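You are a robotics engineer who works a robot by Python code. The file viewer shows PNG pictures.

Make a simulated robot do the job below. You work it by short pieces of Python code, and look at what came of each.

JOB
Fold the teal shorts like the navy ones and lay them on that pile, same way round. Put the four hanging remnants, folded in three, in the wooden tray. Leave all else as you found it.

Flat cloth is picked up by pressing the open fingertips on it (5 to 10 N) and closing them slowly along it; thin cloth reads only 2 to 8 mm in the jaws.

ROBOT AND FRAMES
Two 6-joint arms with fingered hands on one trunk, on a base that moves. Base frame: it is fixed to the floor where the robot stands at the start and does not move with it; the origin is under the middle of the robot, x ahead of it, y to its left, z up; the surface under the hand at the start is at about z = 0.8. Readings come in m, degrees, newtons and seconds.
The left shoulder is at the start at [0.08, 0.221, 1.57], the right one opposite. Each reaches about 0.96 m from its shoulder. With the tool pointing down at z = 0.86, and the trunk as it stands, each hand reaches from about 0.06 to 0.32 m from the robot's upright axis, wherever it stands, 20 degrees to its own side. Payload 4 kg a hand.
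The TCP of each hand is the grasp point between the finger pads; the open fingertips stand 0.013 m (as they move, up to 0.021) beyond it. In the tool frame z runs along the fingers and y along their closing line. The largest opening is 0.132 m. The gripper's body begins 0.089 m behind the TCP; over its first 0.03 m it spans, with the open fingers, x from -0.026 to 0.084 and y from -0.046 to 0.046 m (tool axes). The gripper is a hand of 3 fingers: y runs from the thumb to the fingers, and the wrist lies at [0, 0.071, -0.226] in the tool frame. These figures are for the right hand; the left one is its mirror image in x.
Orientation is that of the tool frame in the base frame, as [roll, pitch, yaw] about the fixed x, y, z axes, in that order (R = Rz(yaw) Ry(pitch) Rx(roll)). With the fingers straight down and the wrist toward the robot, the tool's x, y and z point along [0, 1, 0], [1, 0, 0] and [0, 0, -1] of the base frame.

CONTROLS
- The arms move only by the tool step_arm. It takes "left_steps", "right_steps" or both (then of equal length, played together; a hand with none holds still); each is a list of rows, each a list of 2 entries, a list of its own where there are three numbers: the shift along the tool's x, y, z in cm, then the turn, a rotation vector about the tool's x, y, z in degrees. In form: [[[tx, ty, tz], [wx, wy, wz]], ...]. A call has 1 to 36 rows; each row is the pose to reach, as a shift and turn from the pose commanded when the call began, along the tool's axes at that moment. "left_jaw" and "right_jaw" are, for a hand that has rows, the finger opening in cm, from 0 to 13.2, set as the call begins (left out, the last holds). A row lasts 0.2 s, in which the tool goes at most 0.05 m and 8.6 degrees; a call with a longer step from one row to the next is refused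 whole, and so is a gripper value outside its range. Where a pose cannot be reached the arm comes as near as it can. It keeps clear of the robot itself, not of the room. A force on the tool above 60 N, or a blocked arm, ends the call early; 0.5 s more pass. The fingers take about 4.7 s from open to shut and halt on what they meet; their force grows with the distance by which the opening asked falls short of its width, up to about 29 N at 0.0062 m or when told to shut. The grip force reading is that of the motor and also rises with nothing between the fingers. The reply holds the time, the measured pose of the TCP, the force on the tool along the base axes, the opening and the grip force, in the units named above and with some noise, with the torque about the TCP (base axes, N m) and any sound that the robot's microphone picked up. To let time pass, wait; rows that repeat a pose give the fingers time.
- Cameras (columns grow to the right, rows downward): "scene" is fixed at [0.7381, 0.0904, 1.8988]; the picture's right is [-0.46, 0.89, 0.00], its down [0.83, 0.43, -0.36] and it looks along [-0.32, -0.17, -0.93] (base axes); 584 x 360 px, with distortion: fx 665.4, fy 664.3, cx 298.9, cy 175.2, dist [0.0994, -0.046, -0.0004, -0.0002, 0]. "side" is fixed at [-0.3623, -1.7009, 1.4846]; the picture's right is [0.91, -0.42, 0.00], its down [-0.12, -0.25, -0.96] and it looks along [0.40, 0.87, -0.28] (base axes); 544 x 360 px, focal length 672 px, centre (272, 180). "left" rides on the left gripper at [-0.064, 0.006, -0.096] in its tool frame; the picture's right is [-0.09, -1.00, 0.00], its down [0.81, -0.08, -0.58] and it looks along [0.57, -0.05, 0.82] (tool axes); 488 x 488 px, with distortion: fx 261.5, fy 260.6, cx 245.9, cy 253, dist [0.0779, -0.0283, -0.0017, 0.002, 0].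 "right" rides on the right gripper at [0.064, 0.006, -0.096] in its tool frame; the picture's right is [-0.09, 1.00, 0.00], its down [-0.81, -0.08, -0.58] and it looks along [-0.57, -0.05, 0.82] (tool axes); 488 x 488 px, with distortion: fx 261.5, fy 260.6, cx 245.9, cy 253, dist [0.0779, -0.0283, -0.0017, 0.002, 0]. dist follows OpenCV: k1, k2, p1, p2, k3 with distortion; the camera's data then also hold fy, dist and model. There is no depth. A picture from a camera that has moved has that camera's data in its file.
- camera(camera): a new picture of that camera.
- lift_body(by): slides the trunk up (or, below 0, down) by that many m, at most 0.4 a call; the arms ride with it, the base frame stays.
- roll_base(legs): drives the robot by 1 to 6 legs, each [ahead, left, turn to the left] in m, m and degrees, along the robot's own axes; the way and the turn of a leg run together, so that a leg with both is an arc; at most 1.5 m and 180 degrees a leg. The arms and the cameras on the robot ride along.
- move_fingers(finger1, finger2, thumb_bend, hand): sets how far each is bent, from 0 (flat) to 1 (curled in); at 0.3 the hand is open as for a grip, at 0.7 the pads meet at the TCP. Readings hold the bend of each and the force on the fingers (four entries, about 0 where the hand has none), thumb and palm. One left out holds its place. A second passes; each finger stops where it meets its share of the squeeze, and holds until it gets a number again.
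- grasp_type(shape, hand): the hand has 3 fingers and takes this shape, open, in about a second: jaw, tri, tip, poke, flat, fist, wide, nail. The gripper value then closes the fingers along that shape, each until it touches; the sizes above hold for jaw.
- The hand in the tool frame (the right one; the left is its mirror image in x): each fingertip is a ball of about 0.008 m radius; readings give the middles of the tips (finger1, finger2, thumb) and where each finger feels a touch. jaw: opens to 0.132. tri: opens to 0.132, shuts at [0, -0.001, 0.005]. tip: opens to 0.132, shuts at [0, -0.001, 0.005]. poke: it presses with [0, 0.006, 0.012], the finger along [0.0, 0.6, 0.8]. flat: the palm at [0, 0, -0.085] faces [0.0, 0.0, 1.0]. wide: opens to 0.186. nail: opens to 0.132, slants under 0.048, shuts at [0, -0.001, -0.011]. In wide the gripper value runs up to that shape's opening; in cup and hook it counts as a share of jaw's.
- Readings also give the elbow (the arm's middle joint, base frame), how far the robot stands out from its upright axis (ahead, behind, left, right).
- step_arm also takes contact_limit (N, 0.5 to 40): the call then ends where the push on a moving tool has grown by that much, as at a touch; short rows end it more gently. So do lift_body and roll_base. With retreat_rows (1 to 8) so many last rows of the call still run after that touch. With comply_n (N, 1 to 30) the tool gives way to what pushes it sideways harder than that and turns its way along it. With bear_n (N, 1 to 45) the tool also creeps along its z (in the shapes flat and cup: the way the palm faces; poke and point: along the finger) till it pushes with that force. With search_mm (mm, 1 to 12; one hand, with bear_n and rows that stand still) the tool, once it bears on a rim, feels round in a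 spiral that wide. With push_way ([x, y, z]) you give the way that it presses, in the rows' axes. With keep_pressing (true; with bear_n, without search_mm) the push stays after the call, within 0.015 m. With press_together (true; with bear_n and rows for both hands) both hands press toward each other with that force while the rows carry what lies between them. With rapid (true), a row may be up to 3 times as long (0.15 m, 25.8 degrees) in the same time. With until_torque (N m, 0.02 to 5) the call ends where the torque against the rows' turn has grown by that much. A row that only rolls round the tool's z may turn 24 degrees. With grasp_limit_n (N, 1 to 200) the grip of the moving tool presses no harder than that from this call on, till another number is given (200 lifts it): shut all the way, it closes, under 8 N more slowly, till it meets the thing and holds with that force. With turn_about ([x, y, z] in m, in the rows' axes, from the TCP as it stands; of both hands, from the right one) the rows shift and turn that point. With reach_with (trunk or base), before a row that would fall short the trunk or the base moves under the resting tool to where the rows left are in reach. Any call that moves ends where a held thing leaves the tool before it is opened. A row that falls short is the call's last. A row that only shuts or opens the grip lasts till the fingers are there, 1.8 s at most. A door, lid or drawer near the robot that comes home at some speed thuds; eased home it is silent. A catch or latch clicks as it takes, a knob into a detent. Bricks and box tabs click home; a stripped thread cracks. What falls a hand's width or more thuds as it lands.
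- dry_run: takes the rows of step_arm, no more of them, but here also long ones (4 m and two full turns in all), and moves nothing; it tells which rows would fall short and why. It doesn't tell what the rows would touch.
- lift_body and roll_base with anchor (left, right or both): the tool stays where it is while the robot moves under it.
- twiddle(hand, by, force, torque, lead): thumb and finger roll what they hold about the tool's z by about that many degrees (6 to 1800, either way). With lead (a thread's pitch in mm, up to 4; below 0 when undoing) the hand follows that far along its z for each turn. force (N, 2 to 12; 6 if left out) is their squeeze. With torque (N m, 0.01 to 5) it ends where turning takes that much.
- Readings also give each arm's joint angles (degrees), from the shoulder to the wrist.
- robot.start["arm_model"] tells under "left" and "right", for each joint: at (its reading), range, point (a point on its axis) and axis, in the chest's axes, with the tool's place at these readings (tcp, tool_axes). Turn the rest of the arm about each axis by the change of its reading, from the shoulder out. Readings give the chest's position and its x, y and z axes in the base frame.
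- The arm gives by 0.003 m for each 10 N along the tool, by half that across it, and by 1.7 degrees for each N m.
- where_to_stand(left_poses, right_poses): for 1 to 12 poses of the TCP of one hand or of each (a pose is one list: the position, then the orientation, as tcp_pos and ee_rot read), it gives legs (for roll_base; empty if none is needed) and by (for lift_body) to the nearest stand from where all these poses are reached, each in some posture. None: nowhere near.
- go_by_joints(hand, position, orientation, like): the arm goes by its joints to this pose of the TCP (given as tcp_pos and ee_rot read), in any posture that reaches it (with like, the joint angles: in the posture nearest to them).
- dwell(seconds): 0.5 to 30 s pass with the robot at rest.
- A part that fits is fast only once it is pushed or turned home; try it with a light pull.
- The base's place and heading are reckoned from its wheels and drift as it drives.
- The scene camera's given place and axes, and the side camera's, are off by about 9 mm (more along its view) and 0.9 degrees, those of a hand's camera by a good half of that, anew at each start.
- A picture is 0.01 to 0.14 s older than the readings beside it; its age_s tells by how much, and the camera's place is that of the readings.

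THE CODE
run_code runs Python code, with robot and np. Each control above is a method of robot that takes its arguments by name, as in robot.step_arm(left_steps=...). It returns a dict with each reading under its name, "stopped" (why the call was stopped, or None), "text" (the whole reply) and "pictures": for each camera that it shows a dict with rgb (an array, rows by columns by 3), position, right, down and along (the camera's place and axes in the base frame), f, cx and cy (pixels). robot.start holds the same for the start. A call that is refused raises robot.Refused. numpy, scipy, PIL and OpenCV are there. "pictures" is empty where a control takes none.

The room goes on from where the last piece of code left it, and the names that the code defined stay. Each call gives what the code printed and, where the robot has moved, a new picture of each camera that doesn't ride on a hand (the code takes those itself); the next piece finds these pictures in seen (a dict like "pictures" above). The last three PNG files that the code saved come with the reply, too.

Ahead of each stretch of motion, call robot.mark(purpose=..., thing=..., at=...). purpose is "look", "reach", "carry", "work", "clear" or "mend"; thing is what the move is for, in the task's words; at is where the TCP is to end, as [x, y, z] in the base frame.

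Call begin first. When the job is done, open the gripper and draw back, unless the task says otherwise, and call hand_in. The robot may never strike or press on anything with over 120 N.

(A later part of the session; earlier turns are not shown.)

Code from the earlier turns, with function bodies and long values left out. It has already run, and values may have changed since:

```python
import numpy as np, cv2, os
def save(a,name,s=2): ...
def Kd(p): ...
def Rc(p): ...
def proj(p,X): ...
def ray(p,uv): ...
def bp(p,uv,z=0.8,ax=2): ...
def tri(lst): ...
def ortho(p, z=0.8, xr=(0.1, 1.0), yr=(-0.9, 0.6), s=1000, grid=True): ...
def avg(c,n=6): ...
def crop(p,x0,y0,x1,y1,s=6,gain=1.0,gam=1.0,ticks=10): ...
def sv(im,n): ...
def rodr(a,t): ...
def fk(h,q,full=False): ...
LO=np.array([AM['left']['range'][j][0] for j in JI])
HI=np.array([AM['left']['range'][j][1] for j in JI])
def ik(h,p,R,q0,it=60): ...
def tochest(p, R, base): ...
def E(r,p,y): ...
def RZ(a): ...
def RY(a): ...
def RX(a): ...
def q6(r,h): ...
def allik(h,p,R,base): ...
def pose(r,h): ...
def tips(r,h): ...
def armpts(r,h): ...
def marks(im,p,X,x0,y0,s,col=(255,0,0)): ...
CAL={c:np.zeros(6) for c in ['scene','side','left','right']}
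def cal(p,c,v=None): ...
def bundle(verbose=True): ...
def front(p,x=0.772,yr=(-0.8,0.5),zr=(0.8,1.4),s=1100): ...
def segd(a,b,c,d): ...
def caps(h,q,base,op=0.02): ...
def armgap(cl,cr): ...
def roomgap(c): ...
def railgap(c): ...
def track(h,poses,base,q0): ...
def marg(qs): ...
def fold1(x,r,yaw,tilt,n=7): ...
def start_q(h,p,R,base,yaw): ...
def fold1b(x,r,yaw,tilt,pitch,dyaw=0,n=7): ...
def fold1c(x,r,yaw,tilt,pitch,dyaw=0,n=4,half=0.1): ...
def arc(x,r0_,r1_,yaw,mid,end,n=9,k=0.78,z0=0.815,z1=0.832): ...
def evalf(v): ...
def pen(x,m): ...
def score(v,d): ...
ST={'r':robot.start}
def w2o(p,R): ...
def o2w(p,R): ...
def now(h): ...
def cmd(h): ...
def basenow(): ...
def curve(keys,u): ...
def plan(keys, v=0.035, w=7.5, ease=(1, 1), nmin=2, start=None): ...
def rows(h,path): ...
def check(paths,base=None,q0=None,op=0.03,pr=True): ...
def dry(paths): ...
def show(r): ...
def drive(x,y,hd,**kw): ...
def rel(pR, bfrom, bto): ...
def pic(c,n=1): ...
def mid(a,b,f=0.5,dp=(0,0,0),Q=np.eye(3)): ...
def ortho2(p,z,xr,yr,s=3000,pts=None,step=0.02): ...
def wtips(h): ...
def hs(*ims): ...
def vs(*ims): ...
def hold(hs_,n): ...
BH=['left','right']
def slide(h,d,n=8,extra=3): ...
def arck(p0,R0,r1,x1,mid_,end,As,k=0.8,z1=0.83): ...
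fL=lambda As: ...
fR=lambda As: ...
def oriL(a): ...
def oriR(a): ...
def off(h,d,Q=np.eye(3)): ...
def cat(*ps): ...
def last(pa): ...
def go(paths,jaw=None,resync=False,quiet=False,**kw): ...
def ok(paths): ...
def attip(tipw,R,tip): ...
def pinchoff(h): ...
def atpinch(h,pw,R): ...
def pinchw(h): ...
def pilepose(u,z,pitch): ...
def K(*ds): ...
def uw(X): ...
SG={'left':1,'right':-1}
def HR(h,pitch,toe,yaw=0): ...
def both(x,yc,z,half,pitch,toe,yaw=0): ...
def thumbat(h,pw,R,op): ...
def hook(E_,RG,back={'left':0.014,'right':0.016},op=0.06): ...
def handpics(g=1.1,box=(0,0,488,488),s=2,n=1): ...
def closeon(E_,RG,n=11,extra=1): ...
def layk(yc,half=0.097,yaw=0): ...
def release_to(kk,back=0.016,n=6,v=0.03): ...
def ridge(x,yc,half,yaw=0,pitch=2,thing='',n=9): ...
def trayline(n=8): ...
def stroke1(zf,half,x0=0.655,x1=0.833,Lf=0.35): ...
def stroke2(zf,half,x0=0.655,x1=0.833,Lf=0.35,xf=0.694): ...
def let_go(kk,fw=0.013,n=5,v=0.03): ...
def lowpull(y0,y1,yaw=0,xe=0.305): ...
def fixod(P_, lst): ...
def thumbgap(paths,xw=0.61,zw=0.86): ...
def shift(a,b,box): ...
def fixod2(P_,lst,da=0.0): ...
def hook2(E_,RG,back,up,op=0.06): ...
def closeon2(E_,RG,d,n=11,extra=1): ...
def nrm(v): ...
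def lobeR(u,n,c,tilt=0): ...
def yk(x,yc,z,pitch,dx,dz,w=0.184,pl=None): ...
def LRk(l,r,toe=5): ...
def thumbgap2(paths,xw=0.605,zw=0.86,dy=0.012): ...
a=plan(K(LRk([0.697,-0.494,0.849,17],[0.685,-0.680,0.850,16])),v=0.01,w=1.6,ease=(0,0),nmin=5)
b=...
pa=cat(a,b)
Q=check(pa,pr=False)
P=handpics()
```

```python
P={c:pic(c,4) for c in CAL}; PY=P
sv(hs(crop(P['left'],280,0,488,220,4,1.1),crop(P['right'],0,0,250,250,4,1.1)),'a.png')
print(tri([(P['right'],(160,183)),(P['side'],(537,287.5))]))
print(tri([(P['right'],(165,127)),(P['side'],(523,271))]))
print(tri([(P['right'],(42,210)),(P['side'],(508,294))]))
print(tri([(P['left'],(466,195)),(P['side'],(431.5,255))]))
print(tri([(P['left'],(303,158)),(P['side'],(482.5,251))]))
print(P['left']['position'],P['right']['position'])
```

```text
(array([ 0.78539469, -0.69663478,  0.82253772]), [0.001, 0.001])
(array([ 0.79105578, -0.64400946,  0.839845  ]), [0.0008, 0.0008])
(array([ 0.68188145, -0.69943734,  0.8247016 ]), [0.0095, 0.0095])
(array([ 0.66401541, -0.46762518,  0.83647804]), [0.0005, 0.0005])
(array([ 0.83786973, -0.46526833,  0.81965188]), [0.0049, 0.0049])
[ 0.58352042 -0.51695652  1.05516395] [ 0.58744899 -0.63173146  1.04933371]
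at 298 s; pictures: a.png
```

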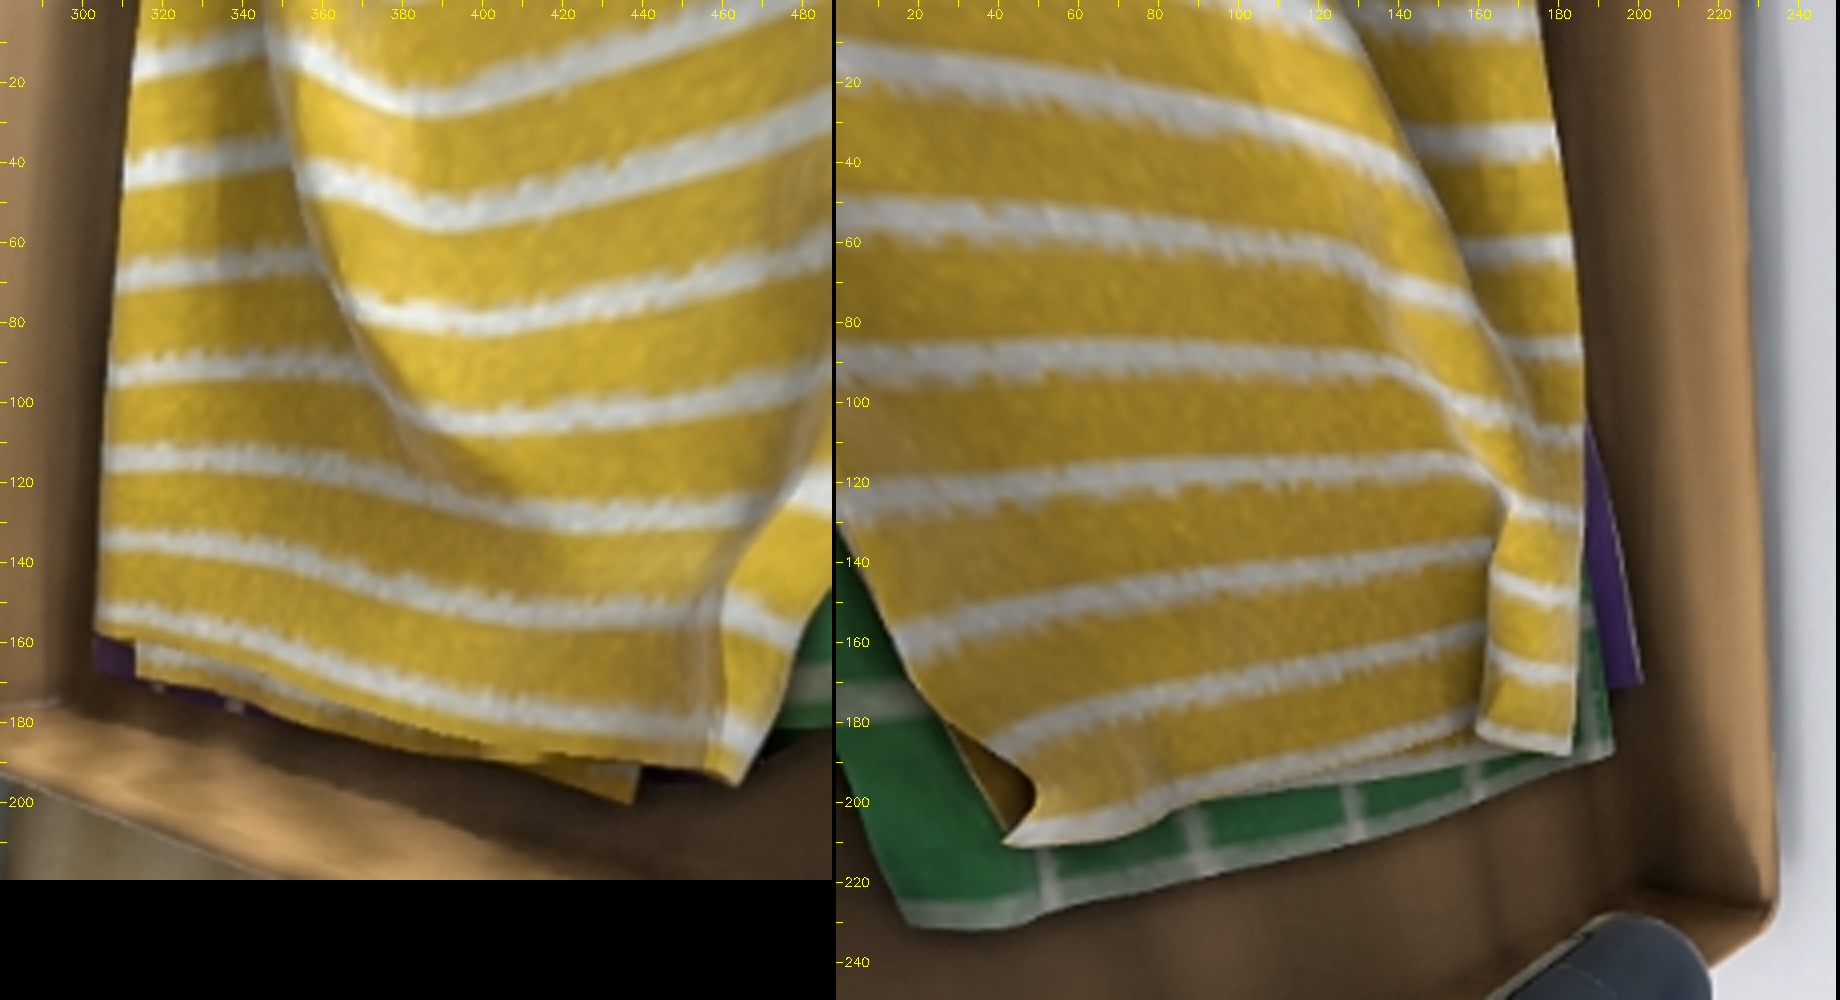

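```python
print([l for l in ST['r']['text'].split('\n') if 'stands out' in l or 'ahead' in l][:3])
print({k:v for k,v in ST['r'].items() if 'out' in k or 'elbow' in k})
EP={'left':np.array([0.785,0.353,1.049]),'right':np.array([0.773,0.178,1.052])}
def gaps(paths,base,op=0.06,q0=None):
    Q=check(paths,base=base,q0=q0,op=op,pr=False)
    cl=[caps('left',q,base,op) for q in Q['left']]; cr=[caps('right',q,base,op) for q in Q['right']]
    wall=min(0.459-p[1]-r for c in cl for a,b,r in c for p in (a,b))
    err=max(ik(h,*tochest(p,R,base),q,5)[1] for h in BH for (p,R),q in zip(paths[h],Q[h]))
    return dict(err=round(err,4),wall=round(wall,3),arm=round(min(armgap(a,b) for a,b in zip(cl,cr)),3),marg=[round(min((Q[h]-LO).min(),(HI-Q[h]).min())) for h in BH],q5=[round(np.abs(Q[h][:,4]).min()) for h in BH],elb=[round(Q[h][:,2].min()) for h in BH],dq=[round(np.abs(np.diff(Q[h],axis=0)).max()) for h in BH]),Q
for by in (0.04,0.08,0.12):
  for tl,tr in ((4,30),(8,30),(12,30),(8,38),(0,36)):
    base=(-0.008,by,0,1.5152)
    RG={'left':HR('left',118,tl),'right':HR('right',118,tr)}
    st={h:(cmd(h)[0]+[-0.092,by+0.55,0],cmd(h)[1]) for h in BH}
    pre={'left':(np.array([0.665,0.353+0.11*np.tan(np.radians(tl))*0.3,1.045]),RG['left']),'right':(np.array([0.665,0.16,1.045]),RG['right'])}
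    a=plan(K(pre),start=st); b=plan(hook2(EP,RG,back={'left':.015,'right':.016},up={'left':.009,'right':.007}),start=last(a),v=0.018)
    print(by,tl,tr,gaps(cat(a,b),base)[0])
```

```text
['stands out: [0.62, 0.29, 0.31, 0.3]']
{'left_elbow': [0.172, -0.349, 1.139], 'right_elbow': [0.156, -0.781, 1.139], "left joints allow a turn about the tool's z of": [180.0, -150.0], "right joints allow a turn about the tool's z of": [160.0, -170.0], 'stands out': [0.62, 0.29, 0.31, 0.3]}
0.04 4 30 {'err': np.float64(0.0156), 'wall': np.float64(0.032), 'arm': np.float64(0.062), 'marg': [36, 6], 'q5': [17, 2], 'elb': [44, 8], 'dq': [31, 20]}
0.04 8 30 {'err': np.float64(0.0156), 'wall': np.float64(0.016), 'arm': np.float64(0.062), 'marg': [36, 4], 'q5': [23, 2], 'elb': [41, 6], 'dq': [26, 20]}
0.04 12 30 {'err': np.float64(0.0155), 'wall': np.float64(-0.001), 'arm': np.float64(0.063), 'marg': [36, 6], 'q5': [28, 2], 'elb': [38, 8], 'dq': [22, 20]}
0.04 8 38 {'err': np.float64(0.0268), 'wall': np.float64(0.016), 'arm': np.float64(0.063), 'marg': [36, 15], 'q5': [23, 10], 'elb': [41, 17], 'dq': [26, 48]}
0.04 0 36 {'err': np.float64(0.0238), 'wall': np.float64(0.047), 'arm': np.float64(0.062), 'marg': [31, 10], 'q5': [11, 8], 'elb': [46, 12], 'dq': [36, 55]}
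0.08 4 30 {'err': np.float64(1.1071), 'wall': np.float64(0.03), 'arm': np.float64(0.062), 'marg': [36, 0], 'q5': [12, 5], 'elb': [47, 2], 'dq': [36, 90]}
0.08 8 30 {'err': np.float64(1.1071), 'wall': np.float64(0.015), 'arm': np.float64(0.062), 'marg': [36, 0], 'q5': [18, 5], 'elb': [45, 2], 'dq': [30, 90]}
0.08 12 30 {'err': np.float64(1.1072), 'wall': np.float64(-0.001), 'arm': np.float64(0.063), 'marg': [36, 0], 'q5': [24, 5], 'elb': [42, 2], 'dq': [25, 90]}
0.08 8 38 {'err': np.float64(0.0629), 'wall': np.float64(0.015), 'arm': np.float64(0.063), 'marg': [36, 0], 'q5': [18, 15], 'elb': [45, 2], 'dq': [30, 38]}
0.08 0 36 {'err': np.float64(1.0505), 'wall': np.float64(0.044), 'arm': np.float64(0.062), 'marg': [17, 0], 'q5': [7, 12], 'elb': [48, 2], 'dq': [56, 75]}
0.12 4 30 {'err': np.float64(0.0002), 'wall': np.float64(0.027), 'arm': np.float64(0.062), 'marg': [23, 21], 'q5': [8, 9], 'elb': [48, 28], 'dq': [52, 50]}
0.12 8 30 {'err': np.float64(0.0002), 'wall': np.float64(0.014), 'arm': np.float64(0.062), 'marg': [36, 21], 'q5': [14, 9], 'elb': [47, 28], 'dq': [35, 50]}
0.12 12 30 {'err': np.float64(0.0002), 'wall': np.float64(-0.001), 'arm': np.float64(0.063), 'marg': [36, 21], 'q5': [19, 9], 'elb': [45, 28], 'dq': [30, 50]}
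0.12 8 38 {'err': np.float64(1.1427), 'wall': np.float64(0.014), 'arm': np.float64(0.063), 'marg': [36, 0], 'q5': [14, 19], 'elb': [47, 2], 'dq': [35, 77]}
0.12 0 36 {'err': np.float64(0.0002), 'wall': np.float64(0.041), 'arm': np.float64(0.062), 'marg': [36, 17], 'q5': [3, 17], 'elb': [49, 19], 'dq': [37, 34]}
at 298 s; pictures: none, as the robot has not moved
```

```python
import time
t0=time.time()
b0=basenow()
def carry_to(base):
    out={}
    for h in BH:
        p,R=cmd(h); d=RZ(base[2]-b0[2]); out[h]=(np.array([base[0],base[1],0])+d@(p-np.array([b0[0],b0[1],0])),d@R)
    return out
def approach(base,tl,tr,pl=118,pr=118):
    RG={'left':HR('left',pl,tl),'right':HR('right',pr,tr)}
    hk=hook2(EP,RG,back={'left':.015,'right':.016},up={'left':.009,'right':.007})
    pre={h:(hk[h][0][0]+np.array([-0.06,0,0.0]),RG[h]) for h in BH}
    a=plan(K(pre),start=carry_to(base),v=0.045); b=plan(hk,start=last(a),v=0.03)
    return cat(a,b),RG,pre
res=[]
for bx,by,hd in [(-0.008,0.12,0),(0.03,0.12,0),(0.06,0.12,0),(0.0,0.10,10),(0.03,0.10,10),(0.0,0.06,18),(0.03,0.06,18)]:
  for tl,tr in ((6,15),(6,28),(6,42)):
    base=(bx,by,hd,1.5152)
    pa,RG,pre=approach(base,tl,tr)
    print(base[:3],tl,tr,{k:(float(v) if not isinstance(v,list) else v) for k,v in gaps(pa,base)[0].items()})
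print(time.time()-t0,pre)
```

```text
(-0.008, 0.12, 0) 6 15 {'err': 0.0002, 'wall': 0.021, 'arm': 0.042, 'marg': [34, 14], 'q5': [11, 12], 'elb': [48, 29], 'dq': [41, 33]}
(-0.008, 0.12, 0) 6 28 {'err': 0.0002, 'wall': 0.021, 'arm': 0.062, 'marg': [34, 16], 'q5': [11, 5], 'elb': [48, 29], 'dq': [37, 72]}
(-0.008, 0.12, 0) 6 42 {'err': 0.01, 'wall': 0.021, 'arm': 0.063, 'marg': [34, 19], 'q5': [11, 25], 'elb': [48, 21], 'dq': [37, 25]}
(0.03, 0.12, 0) 6 15 {'err': 0.0002, 'wall': 0.025, 'arm': 0.042, 'marg': [36, 36], 'q5': [11, 11], 'elb': [59, 47], 'dq': [38, 27]}
(0.03, 0.12, 0) 6 28 {'err': 0.0002, 'wall': 0.025, 'arm': 0.062, 'marg': [35, 27], 'q5': [11, 3], 'elb': [59, 47], 'dq': [34, 77]}
(0.03, 0.12, 0) 6 42 {'err': 0.0002, 'wall': 0.025, 'arm': 0.063, 'marg': [35, 36], 'q5': [11, 24], 'elb': [59, 39], 'dq': [34, 24]}
(0.06, 0.12, 0) 6 15 {'err': 0.0002, 'wall': 0.028, 'arm': 0.042, 'marg': [36, 36], 'q5': [11, 13], 'elb': [67, 56], 'dq': [37, 25]}
(0.06, 0.12, 0) 6 28 {'err': 0.0009, 'wall': 0.028, 'arm': 0.062, 'marg': [35, 9], 'q5': [11, 1], 'elb': [67, 56], 'dq': [33, 89]}
(0.06, 0.12, 0) 6 42 {'err': 0.0002, 'wall': 0.028, 'arm': 0.063, 'marg': [35, 36], 'q5': [11, 23], 'elb': [67, 50], 'dq': [33, 24]}
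(0.0, 0.1, 10) 6 15 {'err': 0.0002, 'wall': 0.018, 'arm': 0.042, 'marg': [22, 36], 'q5': [12, 12], 'elb': [33, 49], 'dq': [41, 26]}
(0.0, 0.1, 10) 6 28 {'err': 0.0002, 'wall': 0.018, 'arm': 0.062, 'marg': [22, 20], 'q5': [12, 2], 'elb': [33, 49], 'dq': [41, 74]}
(0.0, 0.1, 10) 6 42 {'err': 0.0002, 'wall': 0.018, 'arm': 0.063, 'marg': [22, 36], 'q5': [12, 23], 'elb': [33, 42], 'dq': [37, 24]}
(0.03, 0.1, 10) 6 15 {'err': 0.0002, 'wall': 0.022, 'arm': 0.042, 'marg': [36, 36], 'q5': [12, 13], 'elb': [47, 57], 'dq': [38, 25]}
(0.03, 0.1, 10) 6 28 {'err': 0.0005, 'wall': 0.022, 'arm': 0.062, 'marg': [36, 36], 'q5': [12, 1], 'elb': [47, 58], 'dq': [38, 24]}
(0.03, 0.1, 10) 6 42 {'err': 0.0002, 'wall': 0.022, 'arm': 0.063, 'marg': [36, 36], 'q5': [12, 22], 'elb': [47, 52], 'dq': [34, 24]}
(0.0, 0.06, 18) 6 15 {'err': 0.0213, 'wall': 0.017, 'arm': 0.041, 'marg': [4, 36], 'q5': [15, 15], 'elb': [6, 53], 'dq': [36, 24]}
(0.0, 0.06, 18) 6 28 {'err': 0.0561, 'wall': 0.017, 'arm': 0.061, 'marg': [4, 0], 'q5': [15, 1], 'elb': [6, 56], 'dq': [36, 99]}
(0.0, 0.06, 18) 6 42 {'err': 0.0213, 'wall': 0.017, 'arm': 0.063, 'marg': [4, 36], 'q5': [15, 20], 'elb': [6, 50], 'dq': [36, 27]}
(0.03, 0.06, 18) 6 15 {'err': 0.0002, 'wall': 0.019, 'arm': 0.042, 'marg': [26, 36], 'q5': [16, 17], 'elb': [28, 60], 'dq': [33, 23]}
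(0.03, 0.06, 18) 6 28 {'err': 0.0481, 'wall': 0.019, 'arm': 0.061, 'marg': [26, 0], 'q5': [16, 3], 'elb': [28, 63], 'dq': [33, 97]}
(0.03, 0.06, 18) 6 42 {'err': 0.0002, 'wall': 0.019, 'arm': 0.063, 'marg': [26, 36], 'q5': [16, 18], 'elb': [28, 58], 'dq': [33, 27]}
1.7579433917999268 {'left': (array([0.67327847, 0.35528303, 1.05555707]), array([[ 1.04528463e-01, -4.66899748e-01,  8.78110714e-01],
       [ 9.94521895e-01,  4.90731410e-02, -9.22931550e-02],
       [ 1.96053749e-16,  8.82947593e-01,  4.69471563e-01]])), 'right': (array([0.66676884, 0.1633854 , 1.05855707]), array([[-6.69130606e-01, -3.48885363e-01,  6.56157935e-01],
       [ 7.43144825e-01, -3.14137791e-01,  5.90807258e-01],
       [ 1.96053749e-16,  8.82947593e-01,  4.69471563e-01]]))}
at 298 s; pictures: none, as the robot has not moved
```

```python
def bt(x,yc,z,half,pitch,tl,tr,yaw=0):
    n_=RZ(yaw)@np.array([0,1,0.])
    return {h:(np.array([x,yc,z])+SG[h]*half*n_,HR(h,pitch,tl if h=='left' else tr,yaw)) for h in BH}
def fmt(g): return {k:(float(v) if not isinstance(v,list) else v) for k,v in g.items()}
def redpull(y0,y1,yaw,xe=0.325):
    f=lambda t:y0+(y1-y0)*t
    return K(bt(0.70,f(0.1),1.06,.094,108,8,11),bt(0.60,f(0.35),1.03,.095,94,10,10,yaw*0.3),bt(0.45,f(0.75),0.955,.096,70,10,9,yaw*0.8),bt(xe,y1,0.84,.096,46,8,8,yaw))
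for bx,by in [(-0.005,0.12),(0.005,0.12),(0.005,0.10)]:
  for tl,tr in ((8,11),):
    base=(bx,by,0,1.5152)
    a,RG,pre=approach(base,tl,tr); g,Q=gaps(a,base); print(base,'appr',fmt(g))
    print(Q['left'][:,3:].round().tolist()); print(Q['right'][:,3:].round().tolist())
    q0={h:Q[h][-1] for h in BH}
    st={h:thumbat(h,EP[h]+[0,0,0.016],RG[h],0.0) for h in BH}
    b=plan(redpull(0.266,0.19,7),start=st,v=0.028); g,Q=gaps(b,base,0.0,q0); print('  pull',fmt(g))
    q0={h:Q[h][-1] for h in BH}
    c_=plan(K(both(0.392,0.2,0.878,.098,28,4,5),both(0.471,0.208,0.848,.099,12,0,7),both(0.473,0.208,0.8165,.099,2,0,7)),start=last(b)); g,Q=gaps(c_,base,0.04,q0); print('  ridge',fmt(g))
    q0={h:Q[h][-1] for h in BH}
    d_=plan(K(both(0.493,0.20,0.95,.097,39,4,6),both(0.533,0.16,1.10,.096,62,5,3),both(bx+0.56,by-0.033,1.25,.096,78,5,0)),start=last(c_)); g,Q=gaps(d_,base,0.0,q0); print('  lift',fmt(g))
```

```text
(-0.005, 0.12, 0, 1.5152) appr {'err': 0.0002, 'wall': 0.015, 'arm': 0.036, 'marg': [36, 26], 'q5': [14, 17], 'elb': [48, 28], 'dq': [33, 27]}
[[-3.0, -79.0, 9.0], [-3.0, -72.0, 7.0], [-2.0, -62.0, 4.0], [-0.0, -51.0, 0.0], [4.0, -41.0, -5.0], [11.0, -30.0, -13.0], [25.0, -21.0, -28.0], [57.0, -14.0, -60.0], [89.0, -14.0, -93.0], [103.0, -15.0, -107.0], [104.0, -15.0, -108.0], [107.0, -15.0, -111.0], [113.0, -15.0, -117.0], [120.0, -16.0, -124.0], [122.0, -16.0, -126.0], [108.0, -14.0, -112.0], [101.0, -14.0, -105.0]]
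[[-2.0, -79.0, 4.0], [-3.0, -72.0, 7.0], [-6.0, -62.0, 11.0], [-10.0, -52.0, 15.0], [-16.0, -43.0, 22.0], [-26.0, -34.0, 32.0], [-41.0, -26.0, 47.0], [-68.0, -21.0, 74.0], [-92.0, -21.0, 98.0], [-102.0, -22.0, 108.0], [-104.0, -21.0, 110.0], [-109.0, -20.0, 115.0], [-118.0, -20.0, 124.0], [-129.0, -21.0, 134.0], [-136.0, -22.0, 141.0], [-124.0, -18.0, 128.0], [-118.0, -17.0, 123.0]]
  pull {'err': 0.0002, 'wall': -0.013, 'arm': 0.032, 'marg': [31, 37], 'q5': [14, 16], 'elb': [55, 39], 'dq': [26, 26]}
  ridge {'err': 0.0001, 'wall': -0.002, 'arm': 0.016, 'marg': [0, 7], 'q5': [72, 78], 'elb': [63, 38], 'dq': [13, 14]}
  lift {'err': 0.0002, 'wall': 0.052, 'arm': 0.016, 'marg': [1, 7], 'q5': [97, 97], 'elb': [68, 46], 'dq': [10, 13]}
(0.005, 0.12, 0, 1.5152) appr {'err': 0.0002, 'wall': 0.016, 'arm': 0.036, 'marg': [36, 33], 'q5': [14, 17], 'elb': [52, 35], 'dq': [32, 26]}
[[-3.0, -79.0, 9.0], [-3.0, -72.0, 7.0], [-2.0, -61.0, 4.0], [-0.0, -51.0, 0.0], [4.0, -41.0, -5.0], [11.0, -30.0, -13.0], [25.0, -21.0, -28.0], [57.0, -15.0, -60.0], [89.0, -14.0, -92.0], [102.0, -16.0, -106.0], [103.0, -15.0, -106.0], [106.0, -15.0, -109.0], [111.0, -15.0, -114.0], [117.0, -16.0, -120.0], [118.0, -15.0, -122.0], [104.0, -14.0, -108.0], [98.0, -14.0, -101.0]]
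[[-2.0, -79.0, 4.0], [-3.0, -72.0, 7.0], [-6.0, -62.0, 11.0], [-10.0, -52.0, 16.0], [-16.0, -43.0, 22.0], [-26.0, -34.0, 32.0], [-42.0, -26.0, 48.0], [-68.0, -22.0, 74.0], [-91.0, -21.0, 96.0], [-101.0, -22.0, 106.0], [-102.0, -22.0, 108.0], [-107.0, -21.0, 112.0], [-114.0, -20.0, 120.0], [-124.0, -20.0, 130.0], [-130.0, -20.0, 135.0], [-118.0, -18.0, 122.0], [-113.0, -17.0, 117.0]]
  pull {'err': 0.0002, 'wall': -0.021, 'arm': 0.032, 'marg': [30, 40], 'q5': [14, 17], 'elb': [58, 43], 'dq': [25, 24]}
  ridge {'err': 0.0009, 'wall': -0.009, 'arm': 0.016, 'marg': [0, 6], 'q5': [72, 78], 'elb': [65, 43], 'dq': [13, 14]}
  lift {'err': 0.0001, 'wall': 0.049, 'arm': 0.016, 'marg': [0, 7], 'q5': [97, 97], 'elb': [70, 50], 'dq': [10, 12]}
(0.005, 0.1, 0, 1.5152) appr {'err': 0.0002, 'wall': 0.017, 'arm': 0.036, 'marg': [36, 26], 'q5': [16, 19], 'elb': [51, 28], 'dq': [31, 25]}
[[-3.0, -79.0, 9.0], [-3.0, -72.0, 6.0], [-2.0, -61.0, 3.0], [1.0, -51.0, -1.0], [6.0, -41.0, -8.0], [14.0, -31.0, -17.0], [31.0, -22.0, -34.0], [61.0, -17.0, -65.0], [88.0, -17.0, -93.0], [99.0, -18.0, -104.0], [100.0, -18.0, -105.0], [103.0, -18.0, -107.0], [107.0, -18.0, -112.0], [113.0, -18.0, -118.0], [115.0, -18.0, -119.0], [103.0, -16.0, -107.0], [97.0, -16.0, -100.0]]
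[[-2.0, -79.0, 4.0], [-3.0, -72.0, 7.0], [-6.0, -62.0, 12.0], [-11.0, -53.0, 17.0], [-18.0, -43.0, 24.0], [-28.0, -35.0, 35.0], [-45.0, -28.0, 51.0], [-70.0, -23.0, 77.0], [-91.0, -24.0, 98.0], [-101.0, -25.0, 107.0], [-102.0, -24.0, 109.0], [-107.0, -23.0, 113.0], [-114.0, -22.0, 121.0], [-125.0, -23.0, 131.0], [-131.0, -24.0, 138.0], [-119.0, -20.0, 125.0], [-114.0, -19.0, 119.0]]
  pull {'err': 0.0002, 'wall': 0.016, 'arm': 0.032, 'marg': [29, 37], 'q5': [16, 19], 'elb': [57, 39], 'dq': [21, 23]}
  ridge {'err': 0.0031, 'wall': 0.034, 'arm': 0.016, 'marg': [0, 7], 'q5': [71, 78], 'elb': [66, 38], 'dq': [13, 14]}
  lift {'err': 0.0002, 'wall': 0.071, 'arm': 0.016, 'marg': [0, 8], 'q5': [96, 98], 'elb': [70, 46], 'dq': [10, 13]}
at 298 s; pictures: none, as the robot has not moved
```

```python
def seq(base,y1,yaw,xe,tl=8,tr=11):
    bx,by,hd,_=base
    a,RG,pre=approach(base,tl,tr); g,Q=gaps(a,base); print(base[:3],y1,yaw,xe,'\n  appr',fmt(g))
    q0={h:Q[h][-1] for h in BH}
    st={h:thumbat(h,EP[h]+[0,0,0.016],RG[h],0.0) for h in BH}
    b=plan(redpull(0.266,y1,yaw,xe),start=st,v=0.028); g,Q=gaps(b,base,0.0,q0); print('  pull',fmt(g))
    q0={h:Q[h][-1] for h in BH}; xr=xe+0.148; yr=y1+0.148*np.tan(np.radians(yaw))
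    c_=plan(K(both(xe+0.067,y1+0.01,0.878,.098,28,4,yaw),both(xr-0.002,yr,0.848,.099,12,0,yaw),both(xr,yr,0.8165,.099,2,0,yaw)),start=last(b)); g,Q=gaps(c_,base,0.04,q0); print('  ridge',fmt(g))
    q0={h:Q[h][-1] for h in BH}
    d_=plan(K(both(xr+0.02,yr-0.005,0.95,.097,39,4,yaw),both(xr+0.06,yr-0.04,1.10,.096,62,5,(yaw+hd)/2),both(bx+0.56,by-0.033+0.56*np.radians(hd),1.25,.096,78,5,hd)),start=last(c_)); g,Q=gaps(d_,base,0.0,q0); print('  lift',fmt(g))
seq((0.0,0.09,4,1.5152),0.19,7,0.335)
seq((0.005,0.08,6,1.5152),0.19,7,0.335)
seq((0.005,0.095,0,1.5152),0.20,5,0.345)
seq((0.01,0.07,8,1.5152),0.19,8,0.34)
```

```text
(0.0, 0.09, 4) 0.19 7 0.335 
  appr {'err': 0.0002, 'wall': 0.014, 'arm': 0.036, 'marg': [36, 31], 'q5': [17, 20], 'elb': [43, 33], 'dq': [31, 25]}
  pull {'err': 0.0002, 'wall': 0.016, 'arm': 0.032, 'marg': [33, 40], 'q5': [16, 19], 'elb': [51, 42], 'dq': [24, 21]}
  ridge {'err': 0.0001, 'wall': 0.055, 'arm': 0.016, 'marg': [1, 7], 'q5': [73, 78], 'elb': [58, 37], 'dq': [12, 14]}
  lift {'err': 0.0002, 'wall': 0.081, 'arm': 0.016, 'marg': [2, 8], 'q5': [97, 97], 'elb': [63, 45], 'dq': [10, 13]}
(0.005, 0.08, 6) 0.19 7 0.335 
  appr {'err': 0.0002, 'wall': 0.014, 'arm': 0.036, 'marg': [36, 35], 'q5': [18, 20], 'elb': [41, 37], 'dq': [31, 24]}
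  pull {'err': 0.0002, 'wall': 0.017, 'arm': 0.032, 'marg': [33, 40], 'q5': [17, 21], 'elb': [49, 45], 'dq': [23, 19]}
  ridge {'err': 0.0001, 'wall': 0.071, 'arm': 0.016, 'marg': [1, 7], 'q5': [73, 79], 'elb': [57, 41], 'dq': [12, 13]}
  lift {'err': 0.0001, 'wall': 0.081, 'arm': 0.016, 'marg': [2, 8], 'q5': [97, 97], 'elb': [62, 48], 'dq': [11, 12]}
(0.005, 0.095, 0) 0.2 5 0.345 
  appr {'err': 0.0002, 'wall': 0.017, 'arm': 0.036, 'marg': [36, 24], 'q5': [17, 20], 'elb': [51, 26], 'dq': [31, 25]}
  pull {'err': 0.0002, 'wall': 0.015, 'arm': 0.032, 'marg': [31, 35], 'q5': [17, 19], 'elb': [57, 37], 'dq': [21, 23]}
  ridge {'err': 0.0002, 'wall': 0.068, 'arm': 0.016, 'marg': [1, 9], 'q5': [72, 79], 'elb': [60, 26], 'dq': [13, 15]}
  lift {'err': 0.0002, 'wall': 0.078, 'arm': 0.016, 'marg': [1, 8], 'q5': [96, 98], 'elb': [65, 38], 'dq': [11, 16]}
(0.01, 0.07, 8) 0.19 8 0.34 
  appr {'err': 0.0002, 'wall': 0.014, 'arm': 0.036, 'marg': [36, 36], 'q5': [18, 21], 'elb': [39, 41], 'dq': [31, 23]}
  pull {'err': 0.0002, 'wall': 0.017, 'arm': 0.032, 'marg': [34, 40], 'q5': [18, 22], 'elb': [48, 48], 'dq': [22, 17]}
  ridge {'err': 0.0001, 'wall': 0.076, 'arm': 0.016, 'marg': [2, 7], 'q5': [74, 79], 'elb': [55, 41], 'dq': [12, 13]}
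  lift {'err': 0.0001, 'wall': 0.078, 'arm': 0.016, 'marg': [3, 8], 'q5': [97, 97], 'elb': [60, 48], 'dq': [11, 12]}
at 298 s; pictures: none, as the robot has not moved
```

```python
robot.mark(purpose='reach',thing='red remnant',at=[0.70,0.265,1.05])
drive(0.002,0.078,6)
P=handpics(n=3)
sv(crop(P['side'],270,10,420,160,7,1.1),'b.png')
for h in BH: print(h,proj(P['scene'],wtips(h)).round(1).tolist(),proj(P['side'],wtips(h)).round(1).tolist())
```

```text
t 301.8 stopped None base [-0.0057, 0.0653, 4.7] chest z 1.5152
  left [0.5786, 0.2175, 1.0001] [120.0, -0.2, 87.2] F [3.2, 1.8, 0.0] w 0.0272 gf 0.1 ff [0.0, 0.0, 0.0, 0.0, 0.1, 0.0] tips [[-0.0118, 0.02, 0.0058], [0.0116, 0.0213, 0.0049], [-0.0003, -0.0217, 0.0043]] q [-18.0, -2.0, 105.0, -4.0, -83.0, 10.0]
  right [0.6006, 0.002, 0.9993] [120.2, -0.1, 102.7] F [-3.6, -0.4, 1.9] w 0.0272 gf 0.1 ff [0.0, 0.0, 0.1, 0.1, 0.0, 0.0] tips [[0.0122, 0.0212, 0.004], [-0.0123, 0.02, 0.0054], [0.0002, -0.0216, 0.0036]] q [-11.0, -4.0, 106.0, -1.0, -83.0, 3.0]
left [[434.6, 368.2], [452.1, 377.6], [444.7, 359.8]] [[286.4, 135.0], [283.4, 133.1], [278.6, 145.4]]
right [[295.9, 312.2], [277.7, 308.5], [291.4, 299.0]] [[319.6, 146.3], [325.3, 148.3], [316.6, 160.0]]
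at 302 s; pictures: scene, side, a.png, b.png
```

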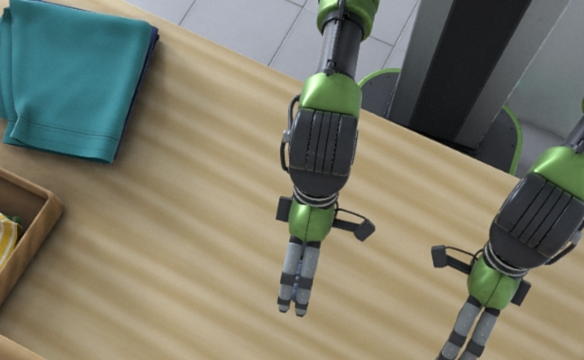

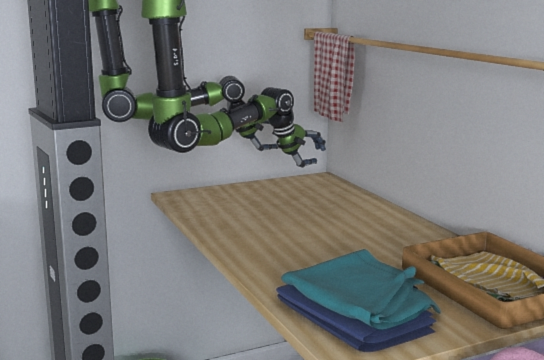

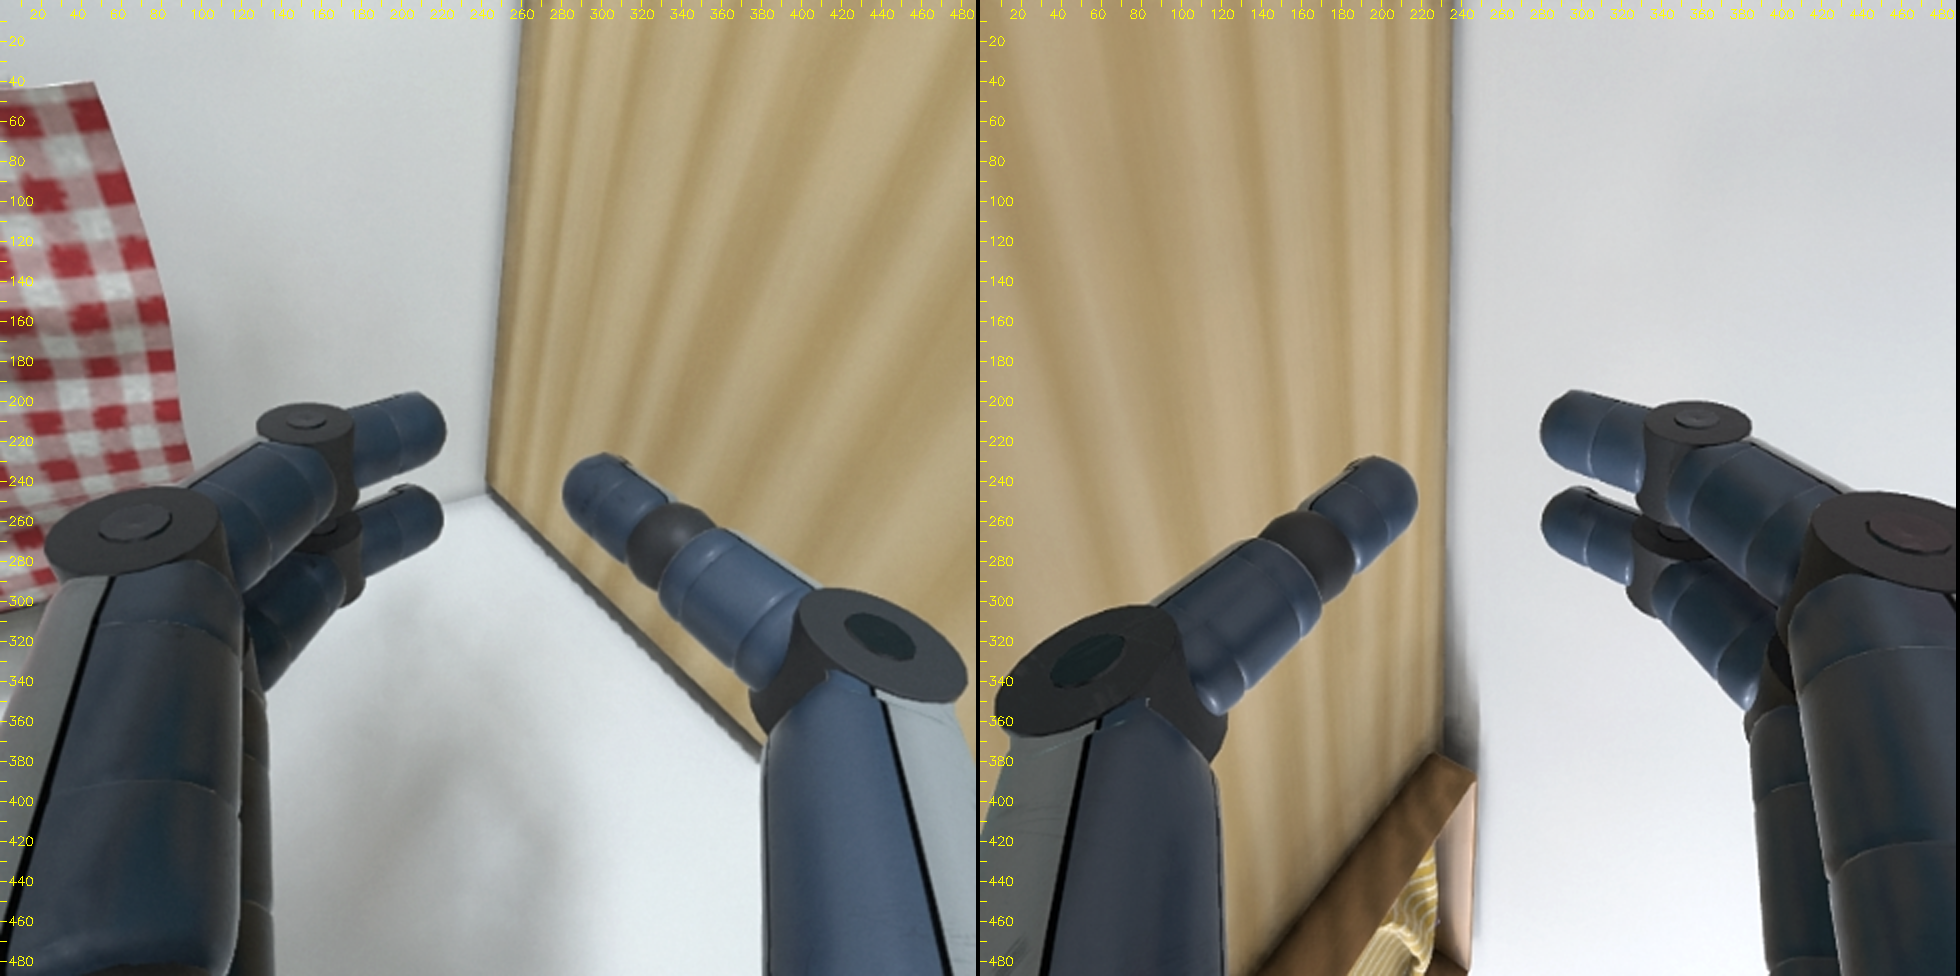

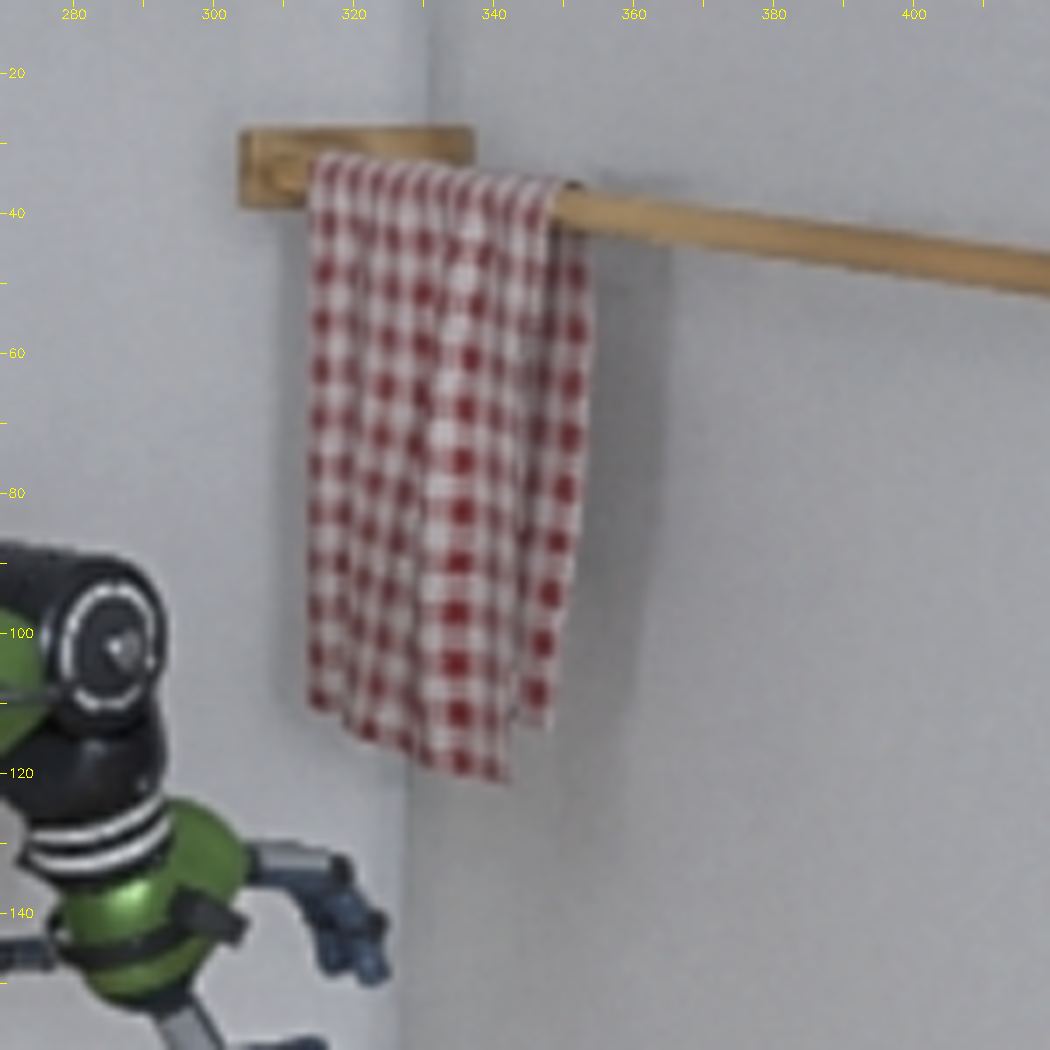

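```python
im=crop(P['scene'],250,180,400,330,7,1.1); marks(im,P['scene'],wtips('right'),250,180,7)
im2=crop(P['scene'],420,230,550,360,7,1.1)
sv(hs(im,im2),'b.png')
def edge_pts(p,rows_,c0,c1):
    a=p['rgb'].astype(float); s=(a[...,0]-a[...,2]); out=[]
    for r in rows_:
        v=cv2.GaussianBlur(s[r-1:r+2].mean(0)[None],(0,0),0.8)[0]; g=np.abs(np.gradient(v))[c0:c1]; i=g.argmax()
        w=g[max(i-2,0):i+3]; out.append((c0+(w*np.arange(max(i-2,0),max(i-2,0)+len(w))).sum()/w.sum(),r))
    return np.array(out)
eL=edge_pts(P['left'],range(10,235,25),235,275); eR=edge_pts(P['right'],range(10,370,40),222,245)
print(eL.round(1).tolist()); print(bp(P['left'],eL,0.8).round(4).tolist()); print(bp(P['right'],eR,0.8).round(4).tolist())
print(bp(P['left'],[(245,244),(300,294),(350,343),(378,371)],0.8).round(4).tolist())
```

```text
[[261.0, 10.0], [258.9, 35.0], [256.9, 60.0], [254.9, 85.0], [252.3, 110.0], [250.9, 135.0], [248.9, 160.0], [246.8, 185.0], [244.8, 210.0]]
[[0.9086, 0.086, 0.8], [0.9089, 0.111, 0.8], [0.9088, 0.1382, 0.8], [0.9089, 0.168, 0.8], [0.9108, 0.201, 0.8], [0.9091, 0.2372, 0.8], [0.9093, 0.2778, 0.8], [0.9096, 0.3234, 0.8], [0.9101, 0.3747, 0.8]]
[[0.8971, 0.1967, 0.8], [0.8961, 0.1549, 0.8], [0.8965, 0.1087, 0.8], [0.8957, 0.0566, 0.8], [0.8956, -0.0025, 0.8], [0.8945, -0.0697, 0.8], [0.8947, -0.1467, 0.8], [0.8934, -0.2339, 0.8], [0.8918, -0.3327, 0.8]]
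[[0.8985, 0.4486, 0.8], [0.7185, 0.4426, 0.8], [0.6151, 0.4446, 0.8], [0.5719, 0.4463, 0.8]]
at 302 s; pictures: b.png
```

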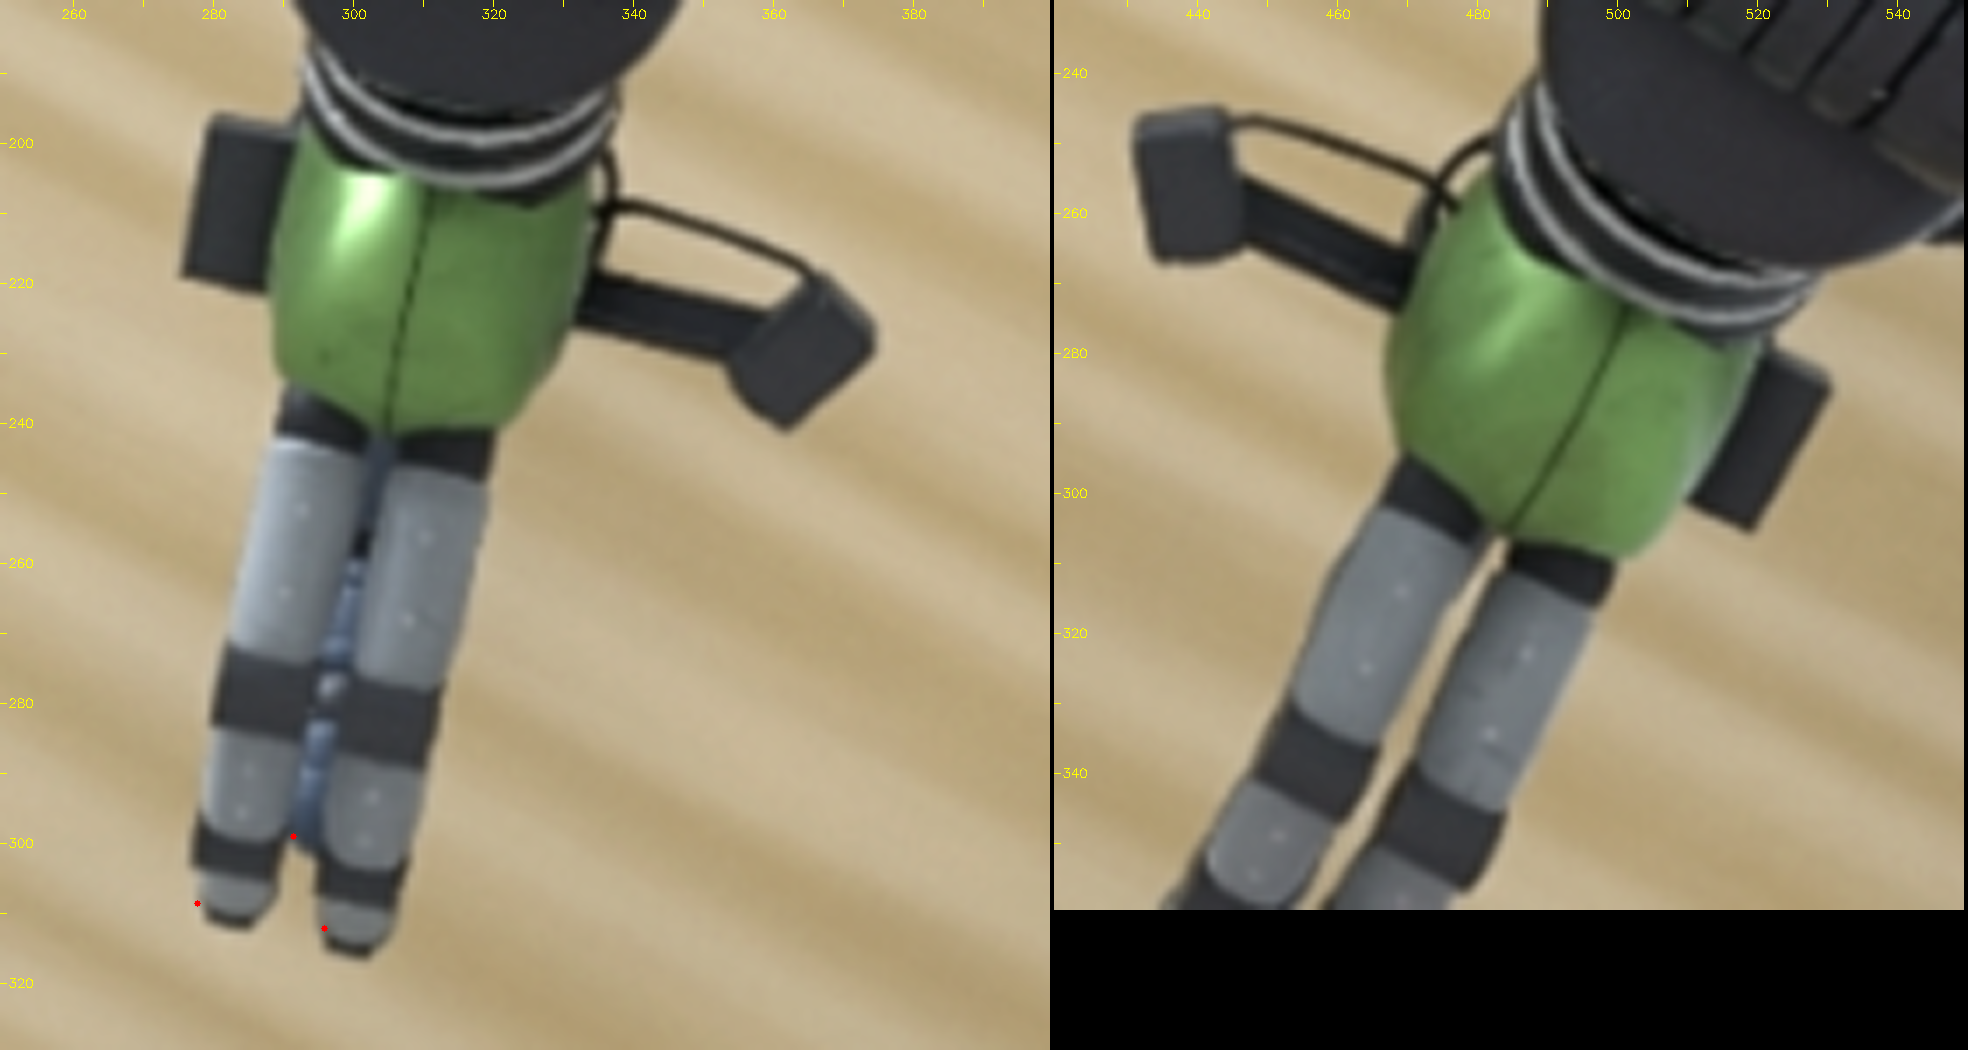

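```python
fixod2({'scene':P['scene']},[('right',1,(283.5,306.3)),('right',0,(301,310.2))],0.4)
P={c:pic(c,3) for c in CAL}; PR0=P
print(basenow())
print(bp(P['left'],[(245,244),(300,294),(350,343),(378,371)],0.8).round(4).tolist())
print(tri([(P['left'],(45.5,40)),(P['side'],(342.3,121.5))]))
for h in BH: print(h,proj(P['side'],wtips(h)).round(1).tolist())
im=crop(P['side'],260,110,340,175,12,1.1); marks(im,P['side'],np.vstack([wtips(h) for h in BH]),260,110,12)
sv(hs(im,crop(P['left'],0,20,130,320,3,1.1)),'b.png')
```

```text
{'a': 1.3, 't': array([0.00373329, 0.01157173, 0.        ])} [[-0.0004, 0.0003, 0.0], [0.0004, -0.0003, 0.0]]
(np.float64(-0.003446728350041871), np.float64(0.076725605014042), 6.0, 1.5152)
[[0.8898, 0.4557, 0.8], [0.7097, 0.4484, 0.8], [0.6064, 0.4497, 0.8], [0.5632, 0.4511, 0.8]]
(array([0.7722525 , 0.15459355, 1.05494781]), [0.0017, 0.0017])
left [[283.7, 134.9], [280.7, 133.0], [276.0, 145.3]]
right [[317.1, 146.1], [322.8, 148.1], [314.2, 159.8]]
at 302 s; pictures: b.png
```

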